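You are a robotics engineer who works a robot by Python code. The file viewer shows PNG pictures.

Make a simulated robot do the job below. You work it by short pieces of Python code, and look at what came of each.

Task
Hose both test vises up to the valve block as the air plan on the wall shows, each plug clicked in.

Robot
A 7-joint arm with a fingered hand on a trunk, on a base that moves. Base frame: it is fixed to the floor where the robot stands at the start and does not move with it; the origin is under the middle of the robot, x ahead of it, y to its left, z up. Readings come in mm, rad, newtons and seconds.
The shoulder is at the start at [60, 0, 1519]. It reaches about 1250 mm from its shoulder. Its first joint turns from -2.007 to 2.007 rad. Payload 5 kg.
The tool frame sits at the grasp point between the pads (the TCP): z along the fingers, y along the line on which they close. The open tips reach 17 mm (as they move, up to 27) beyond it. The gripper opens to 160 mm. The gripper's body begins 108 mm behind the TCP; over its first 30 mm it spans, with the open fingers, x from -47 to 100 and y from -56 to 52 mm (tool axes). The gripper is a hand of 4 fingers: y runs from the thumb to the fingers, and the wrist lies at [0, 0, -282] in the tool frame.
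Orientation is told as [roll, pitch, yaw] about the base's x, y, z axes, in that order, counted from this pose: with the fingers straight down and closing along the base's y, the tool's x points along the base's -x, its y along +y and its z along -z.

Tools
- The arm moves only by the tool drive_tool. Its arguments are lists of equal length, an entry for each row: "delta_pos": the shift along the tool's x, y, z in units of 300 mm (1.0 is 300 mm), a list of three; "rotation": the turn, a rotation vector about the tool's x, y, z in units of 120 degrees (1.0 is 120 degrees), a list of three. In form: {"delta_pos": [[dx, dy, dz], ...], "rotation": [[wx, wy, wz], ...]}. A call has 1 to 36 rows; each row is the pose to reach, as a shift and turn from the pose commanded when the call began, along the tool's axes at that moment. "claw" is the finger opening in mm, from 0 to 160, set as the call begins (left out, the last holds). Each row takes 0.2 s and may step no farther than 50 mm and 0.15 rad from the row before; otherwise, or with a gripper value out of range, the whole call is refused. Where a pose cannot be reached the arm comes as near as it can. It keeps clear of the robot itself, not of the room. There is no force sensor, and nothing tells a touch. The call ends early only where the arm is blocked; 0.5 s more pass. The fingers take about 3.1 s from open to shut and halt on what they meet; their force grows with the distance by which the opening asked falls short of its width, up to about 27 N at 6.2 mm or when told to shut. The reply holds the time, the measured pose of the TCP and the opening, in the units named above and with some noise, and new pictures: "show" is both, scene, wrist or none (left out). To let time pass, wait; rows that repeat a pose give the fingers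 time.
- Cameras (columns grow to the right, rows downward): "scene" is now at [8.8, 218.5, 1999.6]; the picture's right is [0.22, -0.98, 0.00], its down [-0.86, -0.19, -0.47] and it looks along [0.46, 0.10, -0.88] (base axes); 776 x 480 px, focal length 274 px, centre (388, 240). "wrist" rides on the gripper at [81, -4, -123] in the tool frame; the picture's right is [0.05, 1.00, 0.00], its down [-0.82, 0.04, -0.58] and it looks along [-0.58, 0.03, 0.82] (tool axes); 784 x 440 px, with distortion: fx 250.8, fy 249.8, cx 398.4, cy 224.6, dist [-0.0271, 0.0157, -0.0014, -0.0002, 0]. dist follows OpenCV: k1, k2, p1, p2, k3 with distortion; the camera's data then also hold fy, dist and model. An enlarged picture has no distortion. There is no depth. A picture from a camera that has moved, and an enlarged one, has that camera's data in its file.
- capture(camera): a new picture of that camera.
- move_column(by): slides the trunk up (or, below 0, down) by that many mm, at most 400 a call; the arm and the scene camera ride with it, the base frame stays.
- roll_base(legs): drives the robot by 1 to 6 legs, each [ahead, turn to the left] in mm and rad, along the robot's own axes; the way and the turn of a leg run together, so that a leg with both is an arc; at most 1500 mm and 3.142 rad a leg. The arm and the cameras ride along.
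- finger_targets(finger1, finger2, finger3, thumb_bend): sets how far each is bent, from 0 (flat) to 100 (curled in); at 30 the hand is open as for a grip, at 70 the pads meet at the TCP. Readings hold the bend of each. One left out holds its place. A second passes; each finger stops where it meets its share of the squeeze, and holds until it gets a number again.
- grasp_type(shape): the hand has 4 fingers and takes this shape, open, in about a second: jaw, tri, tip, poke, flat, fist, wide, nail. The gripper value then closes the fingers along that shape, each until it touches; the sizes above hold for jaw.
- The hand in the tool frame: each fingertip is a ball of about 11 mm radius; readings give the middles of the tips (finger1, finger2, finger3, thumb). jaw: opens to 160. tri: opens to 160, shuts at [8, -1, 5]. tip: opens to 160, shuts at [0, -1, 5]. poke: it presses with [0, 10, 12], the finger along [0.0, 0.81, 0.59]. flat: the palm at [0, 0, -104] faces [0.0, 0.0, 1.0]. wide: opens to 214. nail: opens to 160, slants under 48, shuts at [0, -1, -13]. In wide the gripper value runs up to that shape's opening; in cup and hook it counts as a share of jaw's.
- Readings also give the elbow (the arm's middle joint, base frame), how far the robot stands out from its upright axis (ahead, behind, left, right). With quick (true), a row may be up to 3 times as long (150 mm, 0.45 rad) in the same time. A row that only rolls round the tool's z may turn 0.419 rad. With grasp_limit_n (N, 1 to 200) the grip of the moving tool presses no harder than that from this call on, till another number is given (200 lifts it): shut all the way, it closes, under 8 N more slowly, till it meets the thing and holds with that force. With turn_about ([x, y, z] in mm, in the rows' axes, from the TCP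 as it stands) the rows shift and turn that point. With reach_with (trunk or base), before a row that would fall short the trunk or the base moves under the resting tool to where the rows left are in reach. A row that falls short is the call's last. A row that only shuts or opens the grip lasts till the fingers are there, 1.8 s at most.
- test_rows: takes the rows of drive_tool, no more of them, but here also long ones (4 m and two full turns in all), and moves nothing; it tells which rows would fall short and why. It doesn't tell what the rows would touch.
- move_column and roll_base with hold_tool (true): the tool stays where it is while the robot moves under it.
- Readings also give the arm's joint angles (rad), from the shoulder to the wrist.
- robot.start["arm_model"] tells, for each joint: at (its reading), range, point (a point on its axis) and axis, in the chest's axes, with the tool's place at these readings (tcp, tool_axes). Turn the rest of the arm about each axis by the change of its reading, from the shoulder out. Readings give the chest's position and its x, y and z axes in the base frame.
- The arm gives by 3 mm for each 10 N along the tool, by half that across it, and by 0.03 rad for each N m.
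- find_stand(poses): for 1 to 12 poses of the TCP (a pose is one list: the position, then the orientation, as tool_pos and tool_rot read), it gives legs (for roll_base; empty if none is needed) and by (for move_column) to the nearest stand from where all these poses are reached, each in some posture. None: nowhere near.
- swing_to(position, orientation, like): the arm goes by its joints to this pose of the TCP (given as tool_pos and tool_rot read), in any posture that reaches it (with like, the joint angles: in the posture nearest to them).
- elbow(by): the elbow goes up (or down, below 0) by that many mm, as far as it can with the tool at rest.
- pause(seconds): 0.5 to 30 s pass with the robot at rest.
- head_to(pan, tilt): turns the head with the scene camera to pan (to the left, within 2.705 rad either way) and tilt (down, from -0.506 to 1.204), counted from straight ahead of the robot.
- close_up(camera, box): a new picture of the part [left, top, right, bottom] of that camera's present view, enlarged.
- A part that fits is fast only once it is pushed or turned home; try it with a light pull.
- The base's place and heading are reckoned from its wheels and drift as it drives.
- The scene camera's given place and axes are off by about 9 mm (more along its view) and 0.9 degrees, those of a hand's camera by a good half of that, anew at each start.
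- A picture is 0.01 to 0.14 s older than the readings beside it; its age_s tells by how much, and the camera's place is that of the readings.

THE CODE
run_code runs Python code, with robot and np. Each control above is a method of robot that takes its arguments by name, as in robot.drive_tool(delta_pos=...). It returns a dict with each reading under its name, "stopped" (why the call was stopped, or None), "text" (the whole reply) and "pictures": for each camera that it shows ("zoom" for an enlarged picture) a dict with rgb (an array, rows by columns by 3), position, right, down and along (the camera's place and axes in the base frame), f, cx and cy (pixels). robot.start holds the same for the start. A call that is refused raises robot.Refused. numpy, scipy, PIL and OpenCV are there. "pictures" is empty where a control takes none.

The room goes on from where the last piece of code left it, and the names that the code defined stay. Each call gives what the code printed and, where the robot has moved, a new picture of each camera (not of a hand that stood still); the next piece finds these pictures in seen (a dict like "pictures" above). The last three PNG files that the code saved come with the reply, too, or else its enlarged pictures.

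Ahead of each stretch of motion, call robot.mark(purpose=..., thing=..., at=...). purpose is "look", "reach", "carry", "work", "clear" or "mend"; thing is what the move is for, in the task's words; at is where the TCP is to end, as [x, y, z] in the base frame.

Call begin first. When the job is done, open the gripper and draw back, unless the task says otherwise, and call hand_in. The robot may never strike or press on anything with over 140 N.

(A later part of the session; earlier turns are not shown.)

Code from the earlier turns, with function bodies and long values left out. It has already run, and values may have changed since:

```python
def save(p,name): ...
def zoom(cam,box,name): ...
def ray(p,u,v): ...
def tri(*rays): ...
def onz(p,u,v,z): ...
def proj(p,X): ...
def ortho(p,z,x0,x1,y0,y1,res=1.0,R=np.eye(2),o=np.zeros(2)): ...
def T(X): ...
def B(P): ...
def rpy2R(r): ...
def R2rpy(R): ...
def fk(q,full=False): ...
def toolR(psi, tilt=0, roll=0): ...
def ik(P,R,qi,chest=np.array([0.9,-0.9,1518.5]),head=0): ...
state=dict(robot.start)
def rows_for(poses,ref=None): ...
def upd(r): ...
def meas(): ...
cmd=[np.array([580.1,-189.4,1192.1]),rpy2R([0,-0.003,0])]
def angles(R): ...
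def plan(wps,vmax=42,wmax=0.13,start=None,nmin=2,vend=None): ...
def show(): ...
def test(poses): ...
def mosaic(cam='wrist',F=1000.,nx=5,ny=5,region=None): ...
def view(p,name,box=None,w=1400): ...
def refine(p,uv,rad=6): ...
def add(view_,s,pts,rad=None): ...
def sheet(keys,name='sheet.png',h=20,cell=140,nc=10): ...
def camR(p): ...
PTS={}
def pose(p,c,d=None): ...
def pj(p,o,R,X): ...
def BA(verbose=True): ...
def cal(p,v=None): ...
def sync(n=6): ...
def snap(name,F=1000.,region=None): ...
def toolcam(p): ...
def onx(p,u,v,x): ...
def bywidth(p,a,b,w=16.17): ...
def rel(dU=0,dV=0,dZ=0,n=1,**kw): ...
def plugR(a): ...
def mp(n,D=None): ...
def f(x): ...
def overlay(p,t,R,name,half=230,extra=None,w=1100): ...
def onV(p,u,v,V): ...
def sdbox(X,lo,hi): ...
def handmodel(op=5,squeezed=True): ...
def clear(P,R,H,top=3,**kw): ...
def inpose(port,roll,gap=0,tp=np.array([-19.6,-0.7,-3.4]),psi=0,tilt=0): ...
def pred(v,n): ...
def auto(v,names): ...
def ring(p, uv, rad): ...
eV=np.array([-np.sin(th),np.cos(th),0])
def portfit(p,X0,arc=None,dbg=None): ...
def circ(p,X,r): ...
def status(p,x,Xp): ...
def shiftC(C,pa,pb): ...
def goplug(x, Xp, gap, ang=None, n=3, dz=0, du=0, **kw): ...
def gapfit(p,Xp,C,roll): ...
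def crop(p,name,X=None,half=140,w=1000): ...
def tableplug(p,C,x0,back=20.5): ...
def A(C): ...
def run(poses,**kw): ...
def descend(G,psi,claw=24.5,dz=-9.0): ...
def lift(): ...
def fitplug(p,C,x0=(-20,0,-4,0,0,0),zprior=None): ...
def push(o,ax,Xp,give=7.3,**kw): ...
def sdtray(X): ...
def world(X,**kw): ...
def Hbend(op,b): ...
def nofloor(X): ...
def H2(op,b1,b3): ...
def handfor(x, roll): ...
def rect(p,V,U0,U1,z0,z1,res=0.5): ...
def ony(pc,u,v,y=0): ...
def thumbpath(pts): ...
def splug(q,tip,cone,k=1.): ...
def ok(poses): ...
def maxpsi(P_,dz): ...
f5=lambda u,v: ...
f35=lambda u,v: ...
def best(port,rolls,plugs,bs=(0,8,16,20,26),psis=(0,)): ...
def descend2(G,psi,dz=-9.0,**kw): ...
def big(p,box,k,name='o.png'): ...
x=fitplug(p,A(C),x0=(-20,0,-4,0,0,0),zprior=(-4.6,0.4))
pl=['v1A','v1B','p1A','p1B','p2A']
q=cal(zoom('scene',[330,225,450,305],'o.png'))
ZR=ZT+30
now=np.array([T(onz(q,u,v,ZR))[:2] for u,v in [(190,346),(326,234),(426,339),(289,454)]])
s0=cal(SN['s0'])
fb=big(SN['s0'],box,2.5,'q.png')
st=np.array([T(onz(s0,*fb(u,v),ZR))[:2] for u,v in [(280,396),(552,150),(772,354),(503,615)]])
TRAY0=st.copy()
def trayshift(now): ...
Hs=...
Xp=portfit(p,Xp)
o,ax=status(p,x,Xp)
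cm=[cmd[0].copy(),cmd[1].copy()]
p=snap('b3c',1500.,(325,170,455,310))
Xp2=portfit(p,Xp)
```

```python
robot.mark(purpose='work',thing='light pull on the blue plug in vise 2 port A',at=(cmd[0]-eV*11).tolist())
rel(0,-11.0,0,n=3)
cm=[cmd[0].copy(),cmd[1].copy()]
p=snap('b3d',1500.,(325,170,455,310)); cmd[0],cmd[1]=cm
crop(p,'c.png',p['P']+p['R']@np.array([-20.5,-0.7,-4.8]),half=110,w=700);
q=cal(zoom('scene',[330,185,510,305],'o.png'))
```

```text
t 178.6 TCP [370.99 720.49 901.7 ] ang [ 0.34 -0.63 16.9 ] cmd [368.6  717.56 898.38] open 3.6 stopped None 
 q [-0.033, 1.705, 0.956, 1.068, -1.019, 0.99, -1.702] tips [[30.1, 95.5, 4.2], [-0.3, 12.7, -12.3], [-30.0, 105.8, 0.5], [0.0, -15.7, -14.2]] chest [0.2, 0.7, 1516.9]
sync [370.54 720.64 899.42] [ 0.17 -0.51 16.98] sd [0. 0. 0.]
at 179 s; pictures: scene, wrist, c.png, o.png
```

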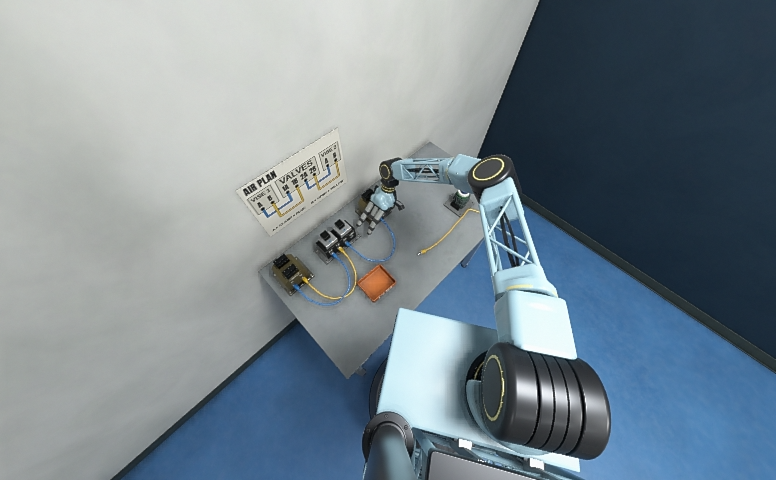

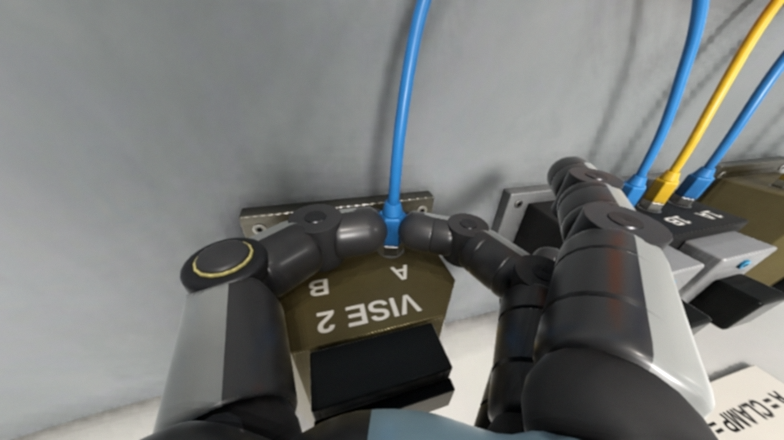

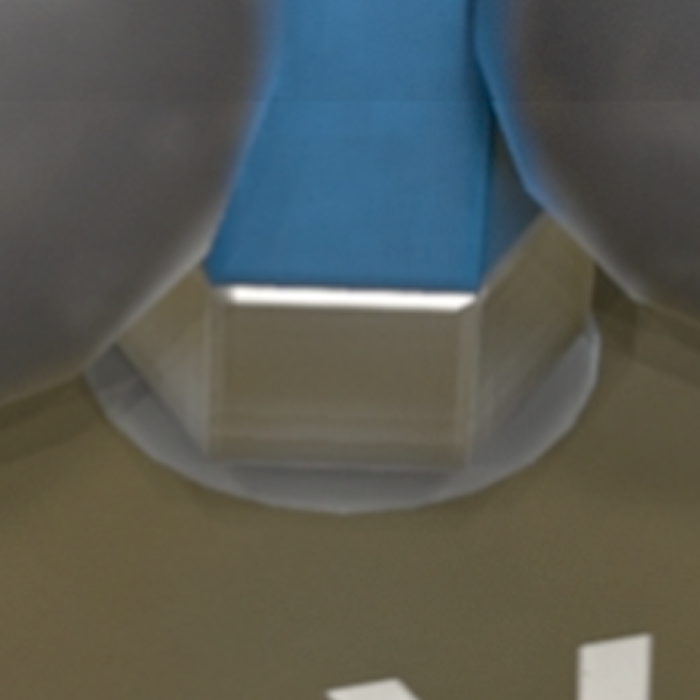

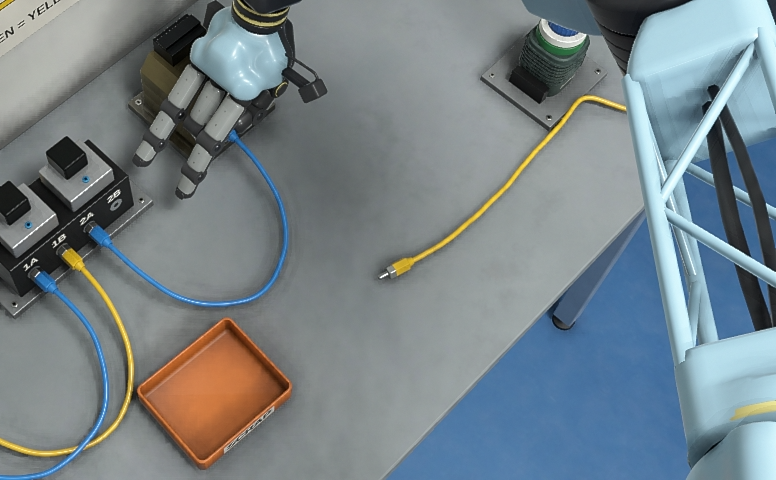

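```python
q2=cal(zoom('scene',[408,242,438,262],'o.png'))
G,psi=splug(q,(379,278),(413,259))
t0=T(p['P'])+[0,-3.5,0]; a0=tuple(angles(cmd[1])); zt=T(cmd[1][:,2])
start=(B(t0),cmd[1].copy())
ps=plan([(t0-zt*26+[0,-5,0],a0),([385,640,945],(12,0,10)),([400,530,935],(50,0,3)),([G[0],G[1],905],(psi,0,0))],vmax=42,wmax=0.13,start=start)
for P,Rr in ps: print(T(P).round(0),angles(Rr).round(0),clear(P,Rr,H2(21,2,2),top=2,plugs=pl))
ok(ps)
```

```text
G [407.05 469.38 865.8 ] psi 76.1 len 47.1
[375. 716. 914.] [ 0. -1. 17.] [(8.1, 'thumb', 'v2body'), (12.6, 'f2', 'v2body')]
[381. 696. 935.] [ 2. -1. 16.] [(27.2, 'thumb', 'v2body'), (32.3, 'thumb', 'v2jaw')]
[383. 660. 943.] [ 8. -0. 12.] [(58.7, 'thumb', 'v2body'), (62.0, 'thumb', 'v2jaw')]
[386. 630. 945.] [14. -0.  9.] [(82.8, 'thumb', 'v2body'), (83.9, 'thumb', 'table')]
[389. 606. 944.] [21. -0.  8.] [(84.0, 'thumb', 'table'), (89.7, 'f2', 'table')]
[392. 586. 943.] [28. -0.  6.] [(83.1, 'thumb', 'table'), (87.8, 'f2', 'table')]
[395. 567. 941.] [35. -0.  5.] [(81.6, 'thumb', 'table'), (85.4, 'f2', 'table')]
[397. 551. 938.] [42. -0.  4.] [(79.6, 'thumb', 'table'), (82.7, 'f2', 'table')]
[400. 534. 936.] [49. -0.  3.] [(77.2, 'thumb', 'table'), (79.5, 'f2', 'table')]
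[402. 516. 931.] [55. -0.  2.] [(73.4, 'thumb', 'table'), (75.0, 'f2', 'table')]
[404. 500. 924.] [62. -0.  1.] [(66.7, 'thumb', 'table'), (67.6, 'f2', 'table')]
[405. 484. 915.] [69. -0.  1.] [(57.8, 'thumb', 'table'), (58.1, 'f2', 'table')]
[407. 474. 908.] [74. -0.  0.] [(51.2, 'f2', 'table'), (51.3, 'thumb', 'table')]
[407. 469. 905.] [76. -0.  0.] [(47.7, 'f2', 'table'), (47.9, 'thumb', 'table')]
14 every row is in reach
at 179 s; pictures: scene, wrist, o.png
```

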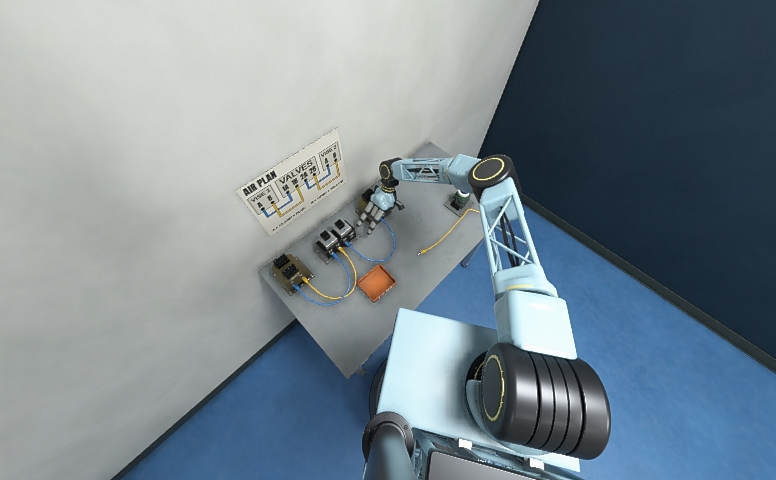

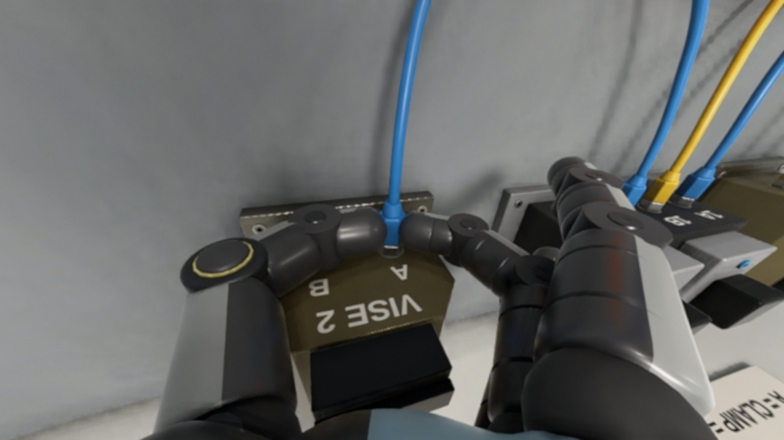

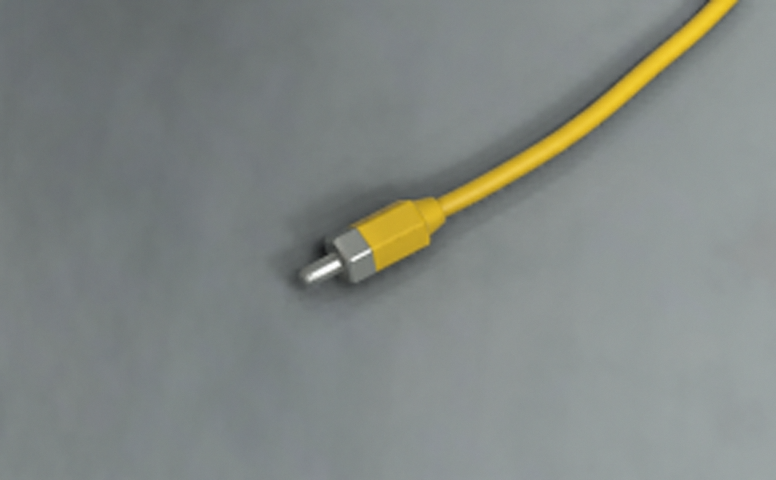

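```python
G2,psi2=splug(q2,(300,278),(442,207)); G=(G+G2)/2; psi=(psi+psi2)/2
robot.mark(purpose='clear',thing='blue plug in vise 2 port A',at=B(t0-zt*26).tolist())
rel(claw=21.5); sync(1)
t0=T(cmd[0]); a0=tuple(angles(cmd[1]))
ps=plan([(t0-zt*26+[0,-5,0],a0),([385,640,945],(12,0,10)),([400,530,935],(50,0,3)),([G[0],G[1],905],(psi,0,0))],vmax=42,wmax=0.13)
robot.mark(purpose='reach',thing='left plug of the second yellow hose',at=B([G[0],G[1],G[2]-9]).tolist())
if ok(ps): run(ps)
p=snap('y2h',1500.,(325,130,455,280)); view(p,'q.png',w=p['rgb'].shape[1])
```

```text
G [406.6 469.  865.8] psi 73.5 len 47.7
t 180.3 TCP [369.97 717.6  901.  ] ang [ 0.34 -0.8  17.02] cmd [368.6  717.56 898.38] open 21.3 stopped None 
 q [-0.031, 1.705, 0.955, 1.072, -1.021, 0.991, -1.702] tips [[30.6, 124.2, -14.4], [0.3, 22.1, -12.4], [-30.0, 119.0, -9.2], [0.7, -24.0, -14.0]] chest [-1.1, -0.5, 1516.4]
sync [370.75 718.46 899.92] [ 0.23 -0.74 17.01] sd [0. 0. 0.]
13 every row is in reach
t 183.5 TCP [407.75 468.56 904.5 ] ang [75.05  0.23  0.11] cmd [406.82 469.19 905.  ] open 21.5 stopped None 
 q [0.267, 1.438, 0.681, 1.836, -1.684, 0.677, -2.334] tips [[29.7, 124.2, -15.3], [0.3, 22.1, -12.4], [-30.7, 115.8, -7.0], [0.5, -23.5, -12.9]] chest [0.4, 0.8, 1515.9]
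sync [406.18 468.37 903.93] [75.2   0.23  0.05] sd [0. 0. 0.]
at 183 s; pictures: scene, wrist, q.png
```

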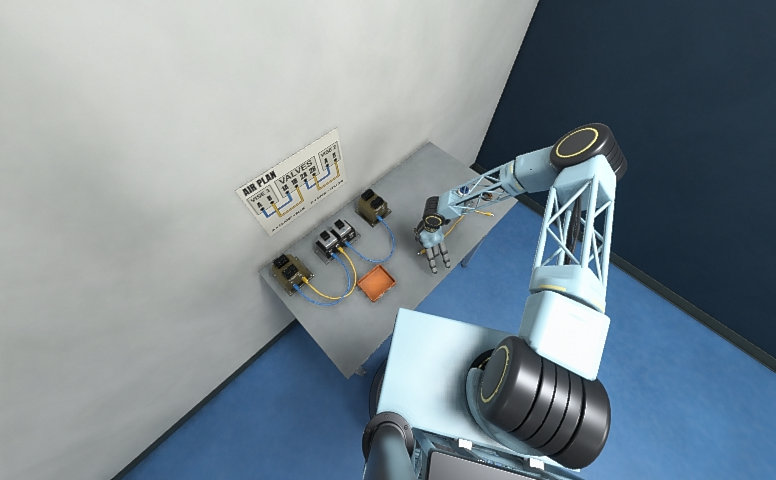

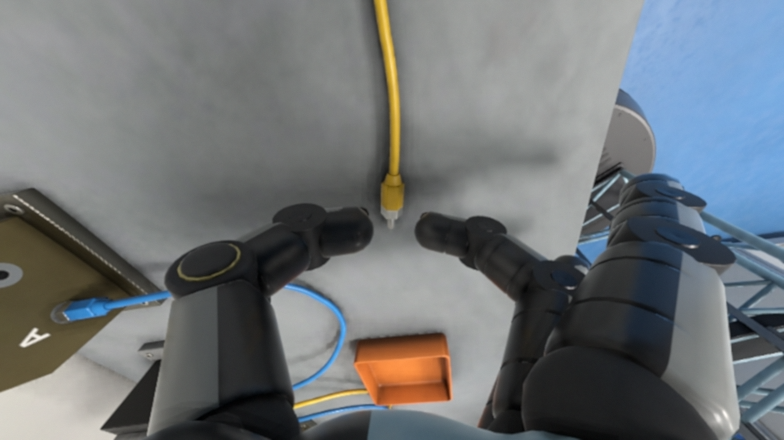

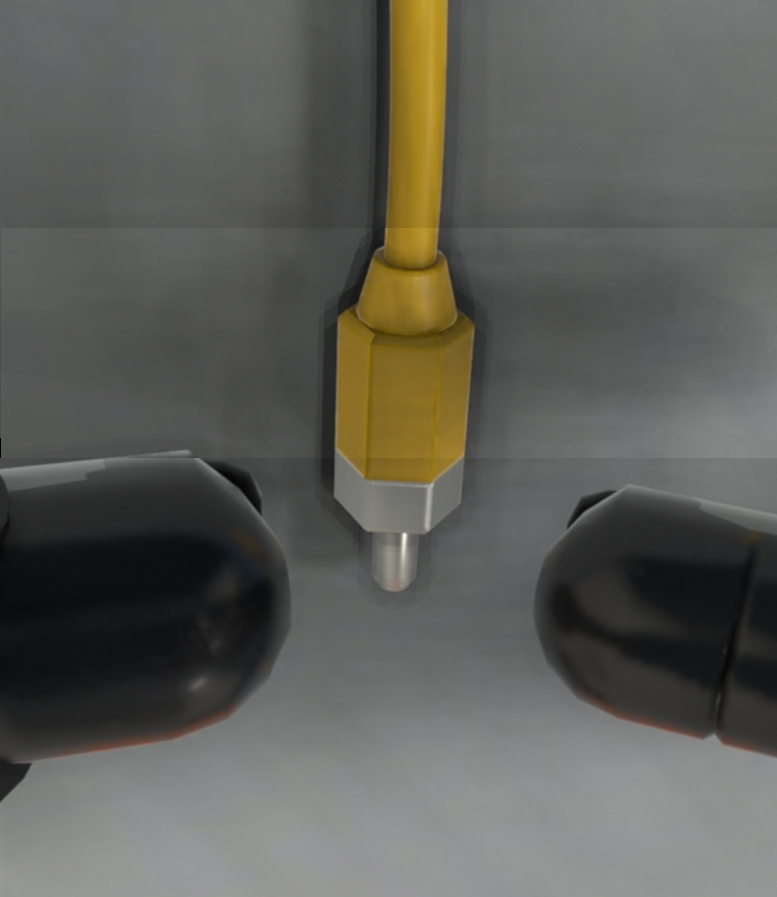

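```python
C={'rL':(339,317),'rTL':(371,340),'rTR':(441,343),'rR':(474,324),'nL':(335,451),'nTL':(366,480),'nTR':(433,483),'nR':(465,457),'fL':(334,496),'fTL':(364,531),'fTR':(428,533),'fR':(462,502),'tip':(394.5,569)}
x=fitplug(p,A(C),x0=(-20,0,38,0,0,0)); G,psi,x=tableplug(p,A(C),x,back=21.8)
overlay(p,x[:3],plugR(x[3:]),'q.png');
g=G+T(toolR(psi)@np.array([0,1.0,0])); z=G[2]-9
ps=plan([([g[0],g[1],z+20],(psi,0,0)),([g[0],g[1],z],(psi,0,0))],vmax=12)
print([T(P)[2].round(1) for P,_ in ps]); print(state['bend'])
```

```text
plug [-20.83  -1.29  37.18   0.25   1.81   0.17] sd [0.57 0.08 0.87 0.24 0.61 0.66] rms 1.55
grasp [407.13 469.32 865.83] psi 75.0 roll 0.2 pitch 2.0
[np.float64(899.4), np.float64(890.5), np.float64(879.3), np.float64(868.0), np.float64(860.6), np.float64(856.8)]
[2.0, 70.0, 8.0, 55.0]
at 183 s; pictures: q.png
```

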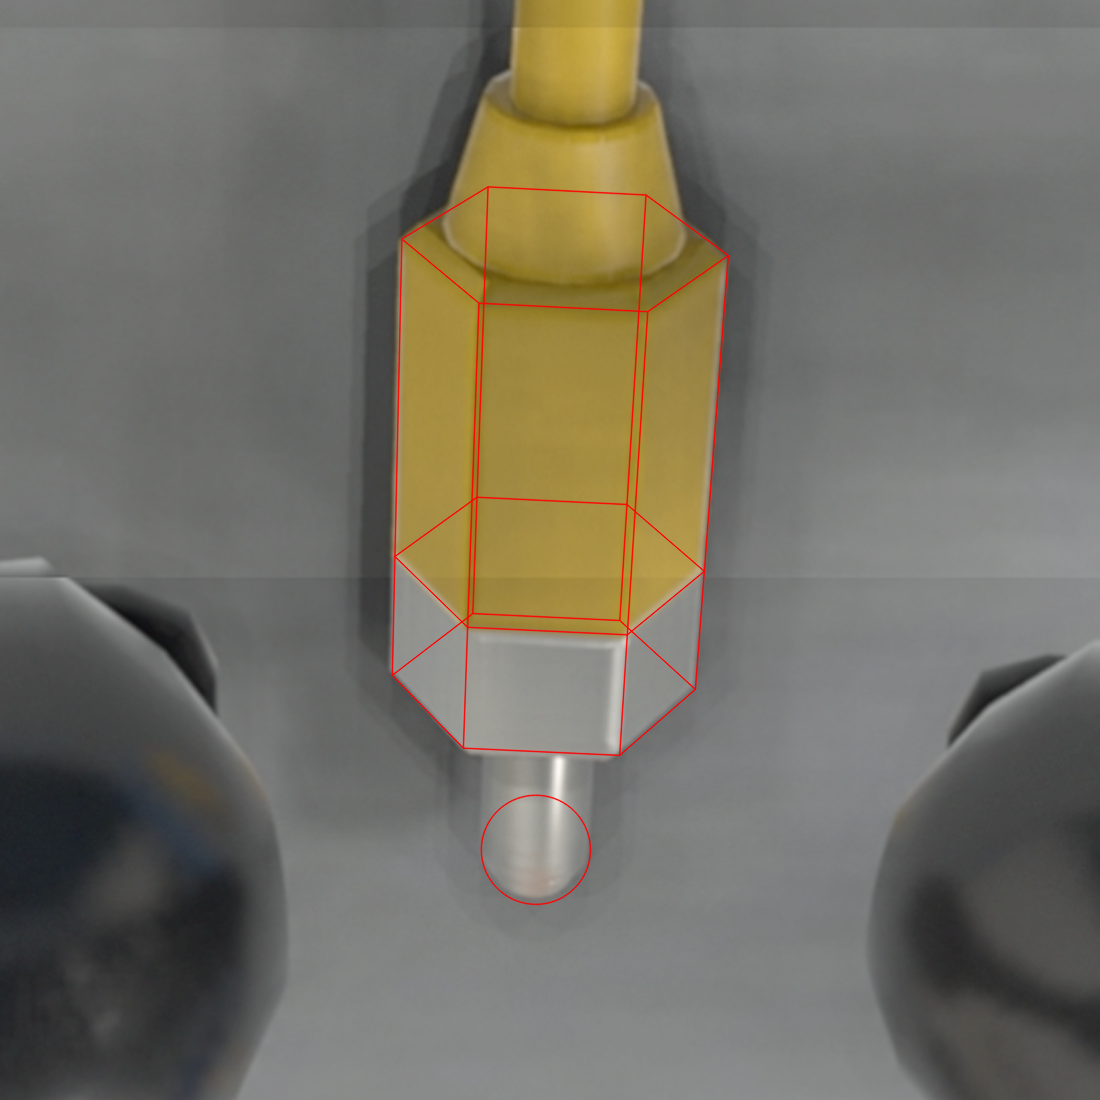

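```python
run(ps,claw=25.5); print(state['bend'])
if state['fingertips'][2][2]<-9.5:
    robot.mark(purpose='carry',thing='second yellow hose plug to valve port 2B',at=inpose('p2B',38)[0].tolist())
    P,R=cmd[0].copy(),cmd[1].copy()
    run([(P+[0,0,z],R) for z in (-0.3,-0.1,0.2,0.4,3,10,18,26,36,46)],claw=0,grasp_limit_n=200)
p=snap('y2g',1500.,(325,170,455,310)); view(p,'q.png',w=p['rgb'].shape[1])
fb=big(p,(280,280,520,640),3.5)
```

```text
t 185.1 TCP [407.25 467.66 860.2 ] ang [74.99  0.11  0.11] cmd [406.87 468.36 856.83] open 25.1 stopped None 
 q [0.241, 1.518, 0.642, 1.758, -1.726, 0.649, -2.325] tips [[29.7, 124.2, -15.3], [0.3, 23.4, -12.0], [-30.0, 123.5, -13.0], [0.0, -24.4, -14.0]] chest [0.1, 0.6, 1520.0]
[2.0, 69.0, 2.0, 54.0]
t 187.7 TCP [406.5  467.54 904.8 ] ang [74.99  0.11  0.11] cmd [406.87 468.36 902.83] open 4.8 stopped None 
 q [0.264, 1.438, 0.674, 1.833, -1.684, 0.672, -2.33] tips [[29.9, 108.6, -3.2], [-0.6, 12.0, -10.0], [-30.8, 112.2, -4.8], [0.5, -17.5, -14.0]] chest [-0.6, -0.3, 1517.2]
sync [406.85 467.33 903.41] [74.91  0.14  0.06] sd [0. 0. 0.]
at 188 s; pictures: scene, wrist, q.png, o.png
```

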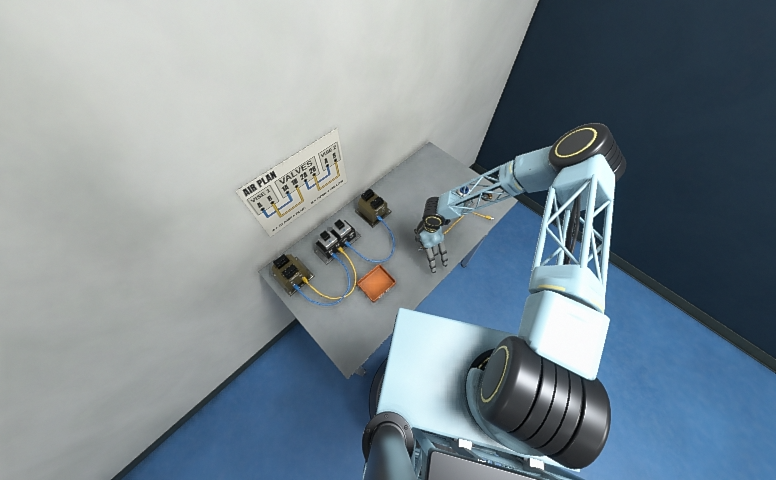

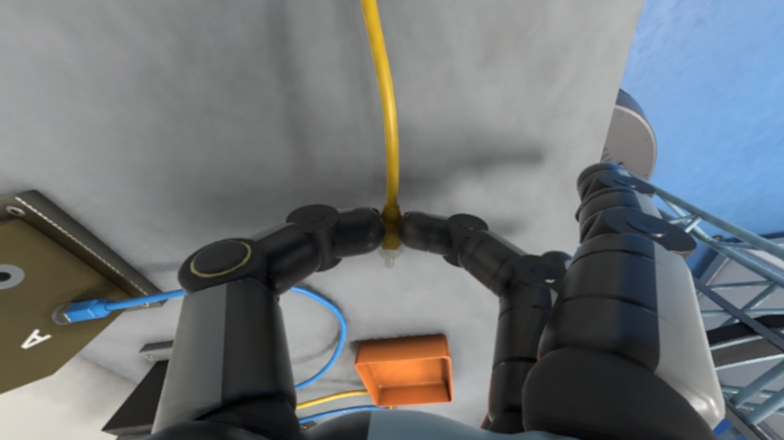

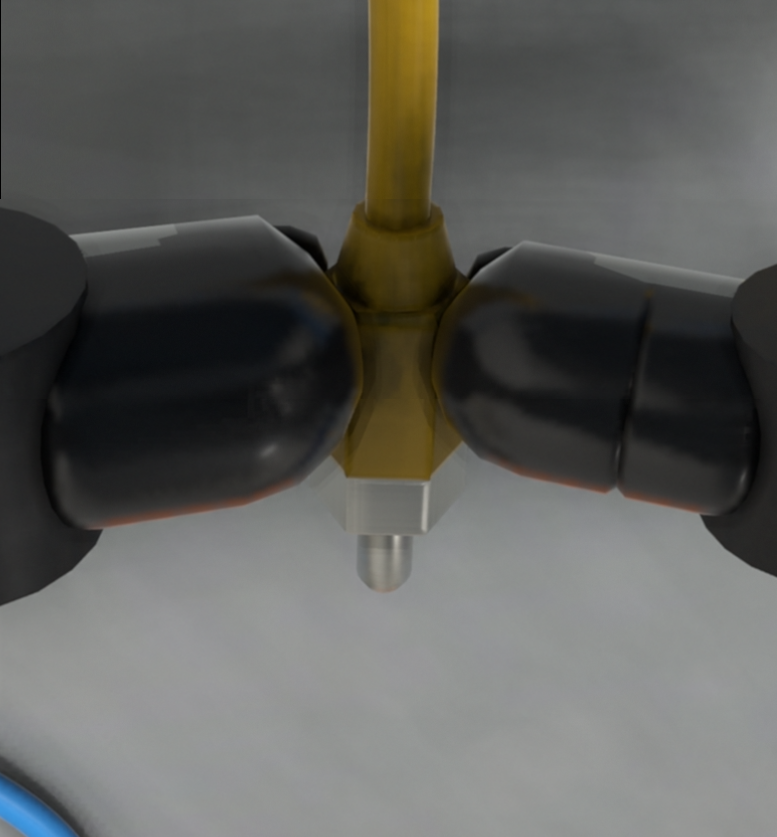

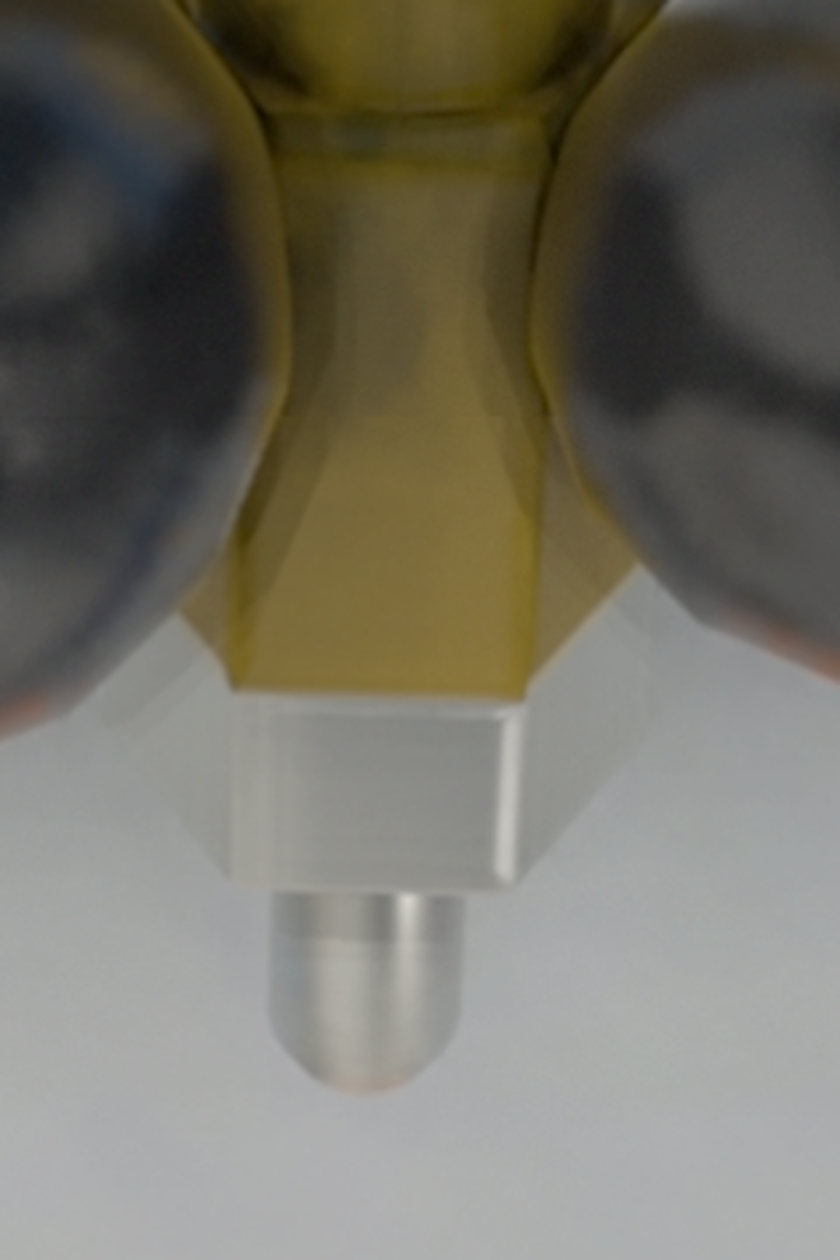

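```python
C={'nTL':fb(232,690),'nTR':fb(526,698),'fTL':fb(229,885),'fTR':fb(514,890),'fR':fb(650,730),'fL':fb(100,720),'tip':fb(364,998)}
x=fitplug(p,A(C),x0=(-20,0,-4,0,0,0),zprior=(-4.6,0.4))
q=cal(zoom('scene',[400,170,520,250],'o.png'))
pl=['v1A','v1B','p1A','p1B','p2A','v2A']
for roll in (33,36,38,41):
    print(roll,clear(*inpose('p2B',roll,1,tp=x[:3]),H2(5,0,0),top=4,plugs=pl))
```

```text
plug [-21.74  -1.48  -5.15  -0.38   1.04   1.12] sd [0.28 0.04 0.3  0.28 0.34 0.39] rms 0.85
33 [(7.8, 'f3', 'knob114'), (9.5, 'thumb', 'vb'), (10.2, 'f2', 'vb'), (10.4, 'f3', 'knob193')]
36 [(8.6, 'f3', 'knob114'), (9.5, 'thumb', 'vb'), (10.3, 'f2', 'vb'), (11.1, 'f3', 'knob193')]
38 [(9.4, 'f3', 'knob114'), (9.5, 'thumb', 'vb'), (10.3, 'f2', 'vb'), (11.8, 'f3', 'knob193')]
41 [(9.5, 'thumb', 'vb'), (10.4, 'f2', 'vb'), (11.4, 'f3', 'knob114'), (12.8, 'f3', 'knob193')]
at 188 s; pictures: o.png
```

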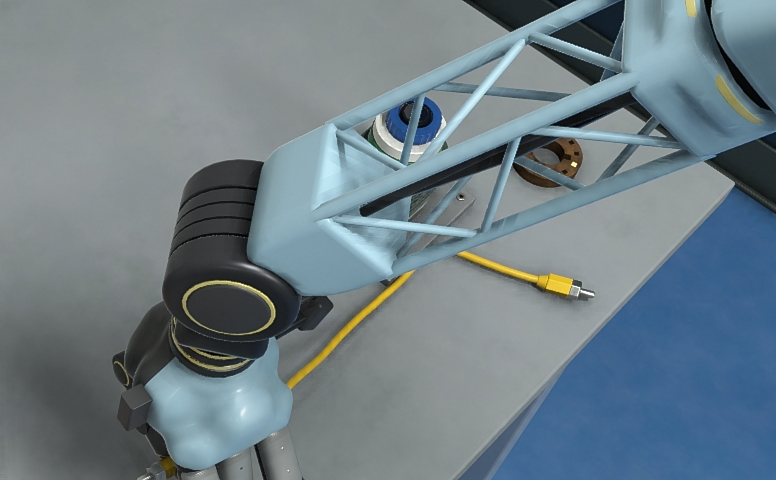

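```python
R=handfor(x,37); Pg=PTS['p2B']-eV*30-R@x[:3]; g=T(Pg); print(g,angles(R))
ps=plan([([320,500,940],(68,0,4)),([240,590,952],(36,0,22)),([213,668,922],(6,0,35)),(g,tuple(angles(R)))],vmax=36,wmax=0.12)
BL=np.array([[173,705,904],[178,650,892],[198,600,880],[225,575,874],[258,562,873],[302,568,878],[339,600,886],[364,650,897],[371,705,904]],float)
BLd=np.vstack([np.linspace(BL[i],BL[i+1],10) for i in range(len(BL)-1)])
def hoseclear(P,R,H,Ld):
    return min((round(float((np.linalg.norm(T(P+a[:,:3]@R.T)[:,None]-Ld[None],axis=2).min(1)-a[:,3]-3.5).min()),1),n) for n,a in H.items())
for P,Rr in ps: print(T(P).round(0),angles(Rr).round(0),clear(P,Rr,H2(5,0,0),top=2,plugs=pl),hoseclear(P,Rr,H2(5,0,0),BLd))
print(ok(ps+[(Pg+eV*38,R)]))
```

```text
[209.05 688.59 901.8 ] [ 0.32 -1.06 37.  ]
[395. 471. 909.] [74.  0.  0.] [(51.9, 'f2', 'table'), (51.9, 'thumb', 'table')] (107.1, 'thumb')
[370. 478. 921.] [73.  0.  1.] [(63.2, 'thumb', 'table'), (63.5, 'f2', 'table')] (94.6, 'thumb')
[340. 490. 934.] [71.  0.  3.] [(76.0, 'thumb', 'table'), (77.1, 'f2', 'table')] (83.3, 'thumb')
[310. 507. 942.] [66. -0.  5.] [(83.4, 'thumb', 'table'), (85.7, 'f2', 'table')] (73.8, 'thumb')
[289. 525. 946.] [60. -0.  8.] [(85.4, 'f3', 'tray'), (86.4, 'thumb', 'table')] (68.0, 'thumb')
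[273. 541. 948.] [55. -0. 12.] [(81.5, 'f2', 'tray'), (86.6, 'thumb', 'tray')] (67.1, 'thumb')
[261. 556. 950.] [49. -0. 15.] [(76.1, 'f2', 'tray'), (81.2, 'thumb', 'tray')] (68.4, 'thumb')
[250. 571. 951.] [43. -0. 18.] [(73.7, 'f2', 'tray'), (79.4, 'thumb', 'tray')] (71.7, 'thumb')
[242. 587. 952.] [37. -0. 21.] [(75.5, 'f2', 'tray'), (80.9, 'thumb', 'tray')] (76.1, 'thumb')
[234. 603. 951.] [31. -0. 24.] [(80.3, 'f2', 'tray'), (84.5, 'thumb', 'tray')] (76.8, 'thumb')
[228. 618. 947.] [25. -0. 27.] [(80.2, 'f2', 'plugp2A'), (80.6, 'thumb', 'table')] (71.3, 'f2')
[223. 632. 941.] [19. -0. 30.] [(65.3, 'f2', 'plugp2A'), (69.2, 'thumb', 'plugp2A')] (63.2, 'f2')
[218. 648. 933.] [13. -0. 32.] [(50.3, 'f2', 'plugp2A'), (57.5, 'thumb', 'plugp2A')] (53.4, 'f2')
[213. 666. 923.] [ 7. -0. 35.] [(36.3, 'f2', 'plugp2A'), (47.3, 'thumb', 'plugp2A')] (40.7, 'f2')
[210. 681. 910.] [ 2. -1. 36.] [(26.0, 'f2', 'plugp2A'), (36.6, 'thumb', 'table')] (28.3, 'f2')
[209. 689. 902.] [ 0. -1. 37.] [(20.4, 'f2', 'plugp2A'), (27.6, 'thumb', 'table')] (21.9, 'f2')
17 every row is in reach
True
at 188 s; pictures: scene, wrist
```

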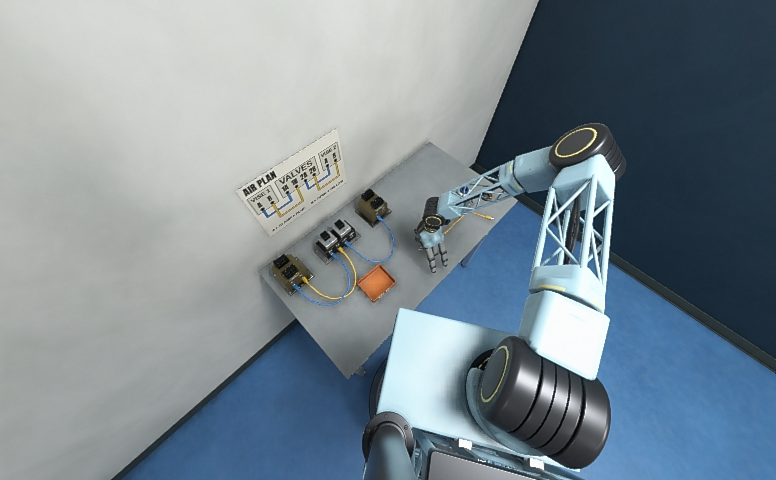

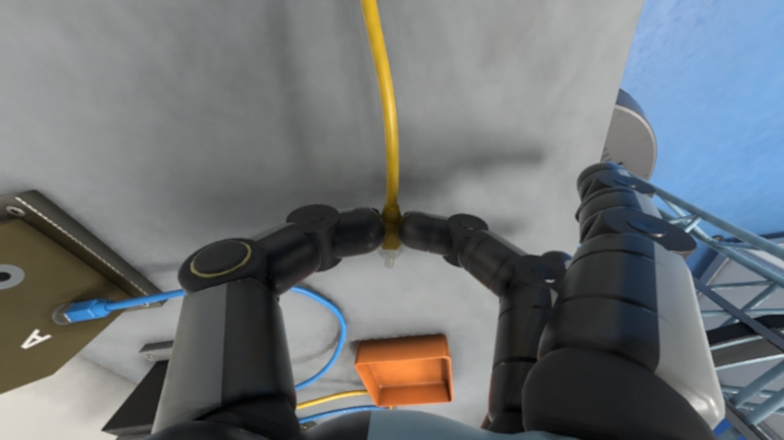

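```python
r=upd(robot.finger_targets(finger1=0,finger3=0)); print(r['bend'],r['fingertips'])
run(ps)
p=snap('y2a',1500.,(325,170,455,310)); view(p,'q.png',w=p['rgb'].shape[1])
Xp=portfit(p,PTS['p2B'])
overlay(p,x[:3],plugR(x[3:]),'c.png');
q=cal(zoom('scene',[330,185,510,305],'o.png'))
```

```text
[1.0, 74.0, 2.0, 59.0] [[30.8, 126.3, -15.8], [-0.6, 12.0, -10.0], [-30.4, 125.2, -14.9], [-0.3, -16.7, -13.1]]
t 192.6 TCP [210.23 688.33 902.1 ] ang [ 0.39 -1.26 36.67] cmd [209.05 688.59 901.8 ] open 131.1 stopped None 
 q [0.007, 1.785, 1.014, 1.225, -0.822, 0.967, -1.745] tips [[30.3, 125.6, -17.0], [-0.6, 12.0, -10.0], [-30.4, 123.9, -15.0], [-0.3, -16.7, -13.1]] chest [0.6, 0.0, 1515.8]
sync [210.3  690.19 900.4 ] [ 0.33 -1.26 36.6 ] sd [0. 0. 0.]
port [214.13 741.74 903.72] inliers 90 rms 0.031
at 193 s; pictures: scene, wrist, q.png, c.png, o.png
```

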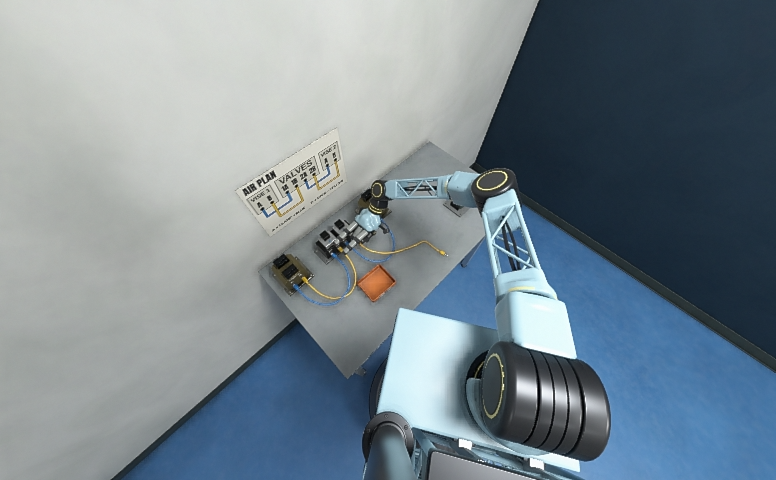

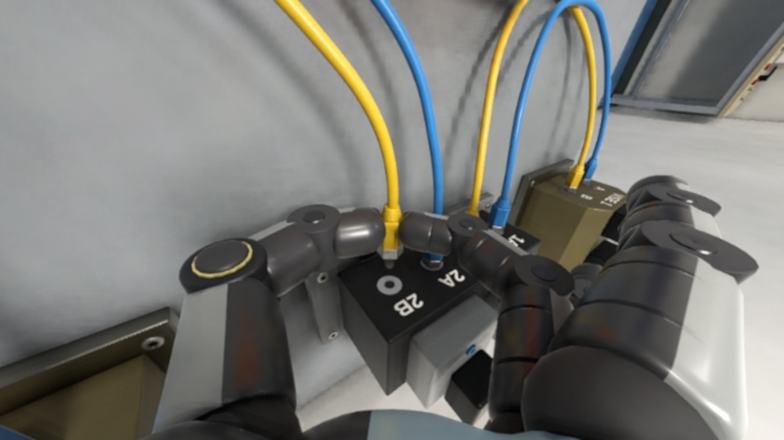

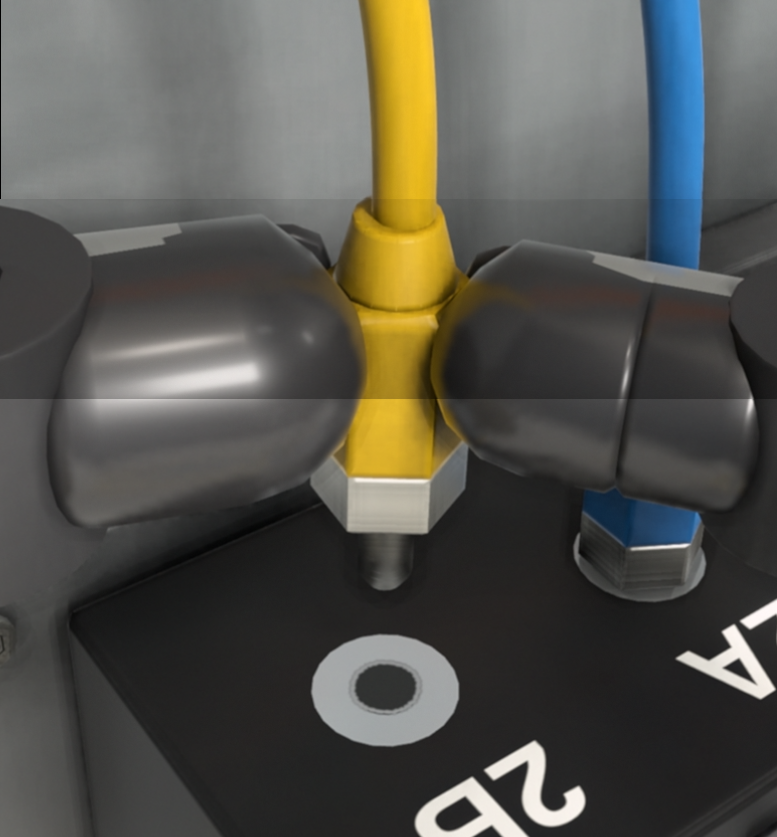

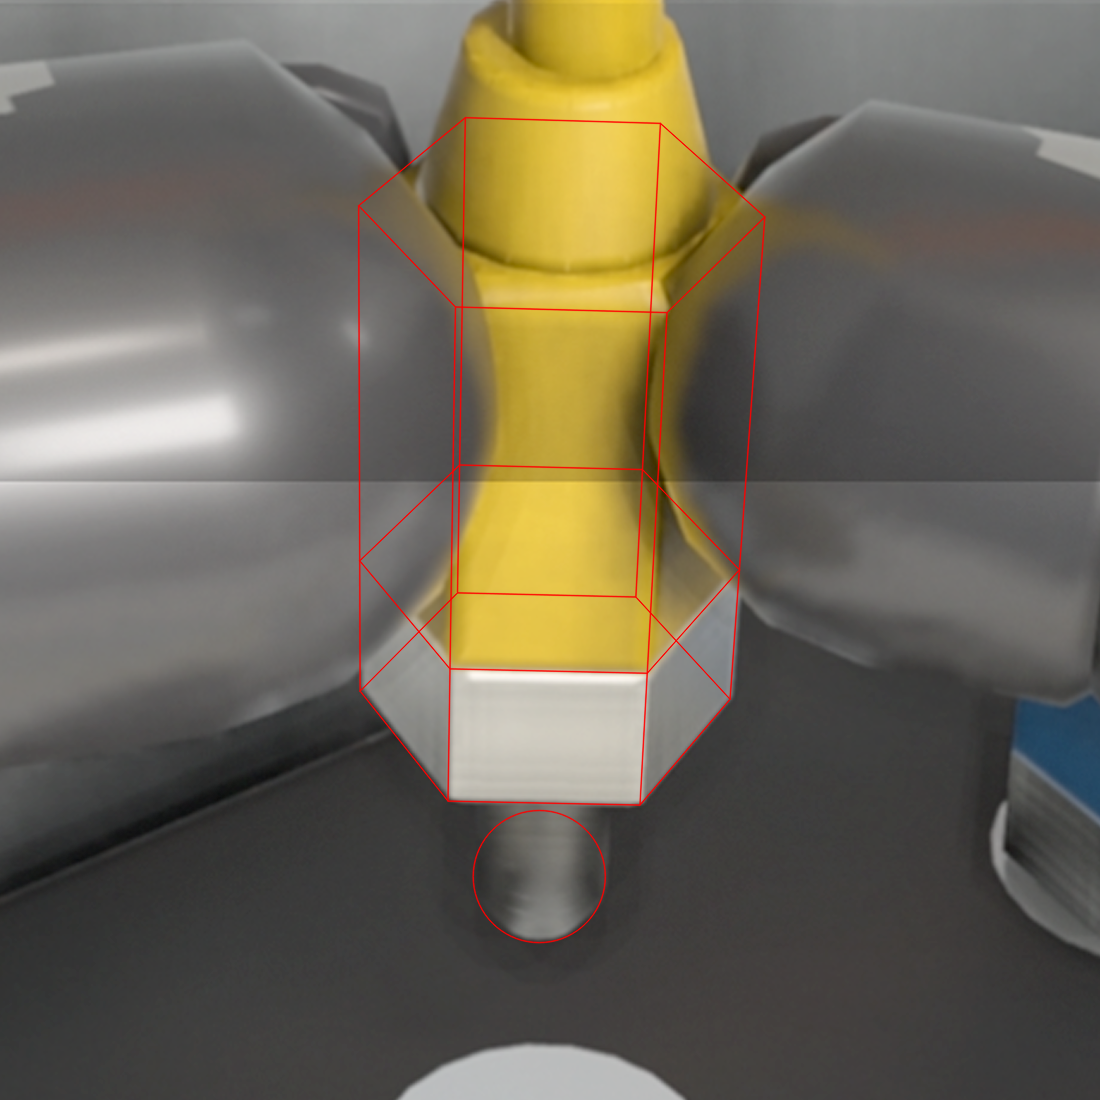

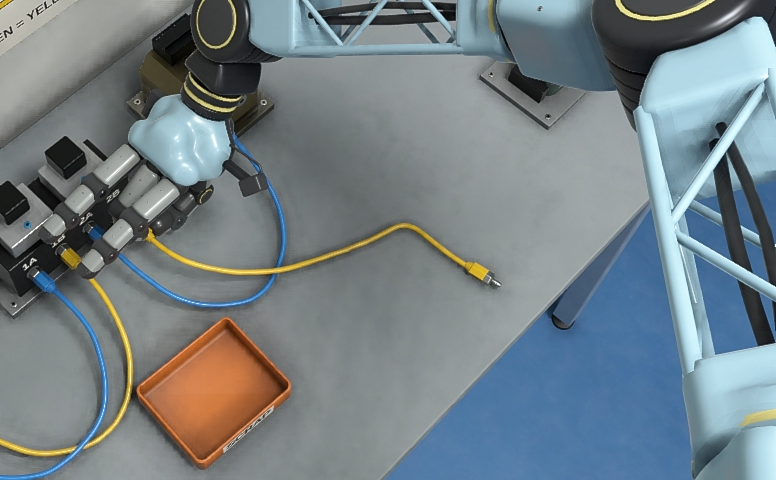

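```python
goplug(x,Xp,15.7,angles(R))
p=snap('y2b',1500.,(325,170,455,310)); Xp=portfit(p,Xp); o,ax=status(p,x,Xp)
crop(p,'c.png',Xp,half=150,w=800); print(state['bend'])
print(clear(cmd[0]+eV*18,cmd[1],H2(5,0,0),top=6,plugs=pl))
```

```text
move [-0.33 14.03  0.5 ] [(17.2, 'f3', 'valve114'), (19.9, 'f3', 'knob193')]
t 193.5 TCP [209.84 703.66 904.4 ] ang [-0.12 -0.86 36.96] cmd [209.97 704.22 900.9 ] open 131.1 stopped None 
 q [-0.009, 1.806, 1.044, 1.182, -0.829, 0.988, -1.749] tips [[30.3, 125.6, -17.0], [-0.6, 12.0, -10.0], [-30.4, 123.9, -15.0], [-0.3, -16.7, -13.1]] chest [0.6, 0.3, 1517.7]
sync [209.16 703.86 902.99] [-0.12 -0.93 37.06] sd [0. 0. 0.]
port [214.04 741.02 905.  ] inliers 80 rms 0.029
tip-port [-0.45 -1.66  0.89] nut-port [ -0.55 -15.37   0.86] yaw -0.44 pitch up 0.13
[1.0, 74.0, 2.0, 59.0]
[(4.2, 'f3', 'knob114'), (5.6, 'thumb', 'vb'), (5.8, 'f2', 'vb'), (8.6, 'f3', 'knob193'), (11.3, 'f2', 'valve193'), (17.1, 'thumb', 'vbplate')]
at 194 s; pictures: scene, wrist, c.png
```

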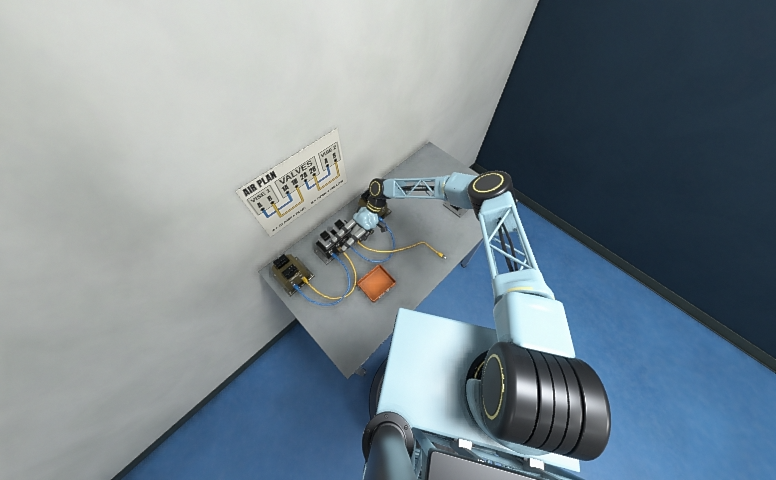

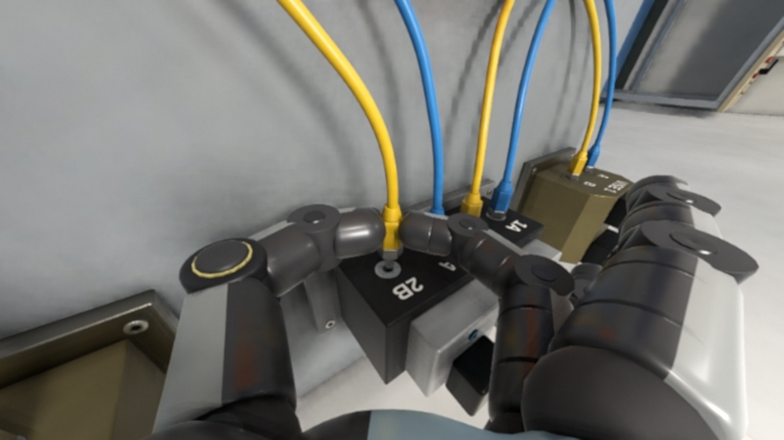

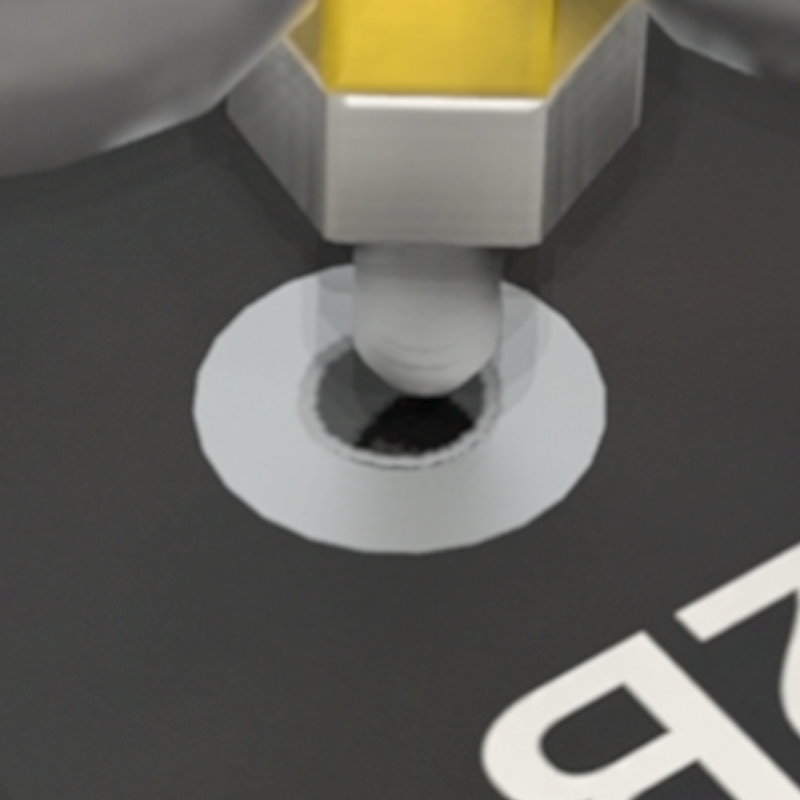

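```python
robot.mark(purpose='work',thing='press the yellow plug into valve port 2B',at=(cmd[0]+eV*15).tolist())
print('port in tool',p['R'].T@(Xp-p['P']))
L=push(o,ax,Xp,give=7.0)
cm=[cmd[0].copy(),cmd[1].copy()]
p=snap('y2c',1500.,(325,170,455,310)); cmd[0],cmd[1]=cm
view(p,'q.png',w=777)
Xp2=portfit(p,Xp); print('port in tool',p['R'].T@(Xp2-p['P']))
crop(p,'c.png',Xp2,half=110,w=700);
```

```text
port in tool [-37.13  -2.26  -4.98]
push 22.273130010730856 [-0.46 -3.37  0.88]
t 195.6 TCP [211.42 722.23 902.9 ] ang [ 0.16 -0.92 37.13] cmd [209.61 726.13 902.11] open 130.4 stopped None 
 q [-0.052, 1.82, 1.059, 1.105, -0.812, 1.021, -1.777] tips [[30.3, 125.6, -17.0], [-0.6, 12.0, -10.0], [-30.4, 123.9, -15.0], [0.2, -15.9, -14.7]] chest [-1.1, -0.1, 1517.7]
sync [210.81 722.08 900.75] [ 0.12 -0.89 37.07] sd [0. 0. 0.]
port [214.34 740.6  903.78] inliers 46 rms 0.029
port in tool [-18.46  -0.85  -4.8 ]
at 196 s; pictures: scene, wrist, q.png, c.png
```

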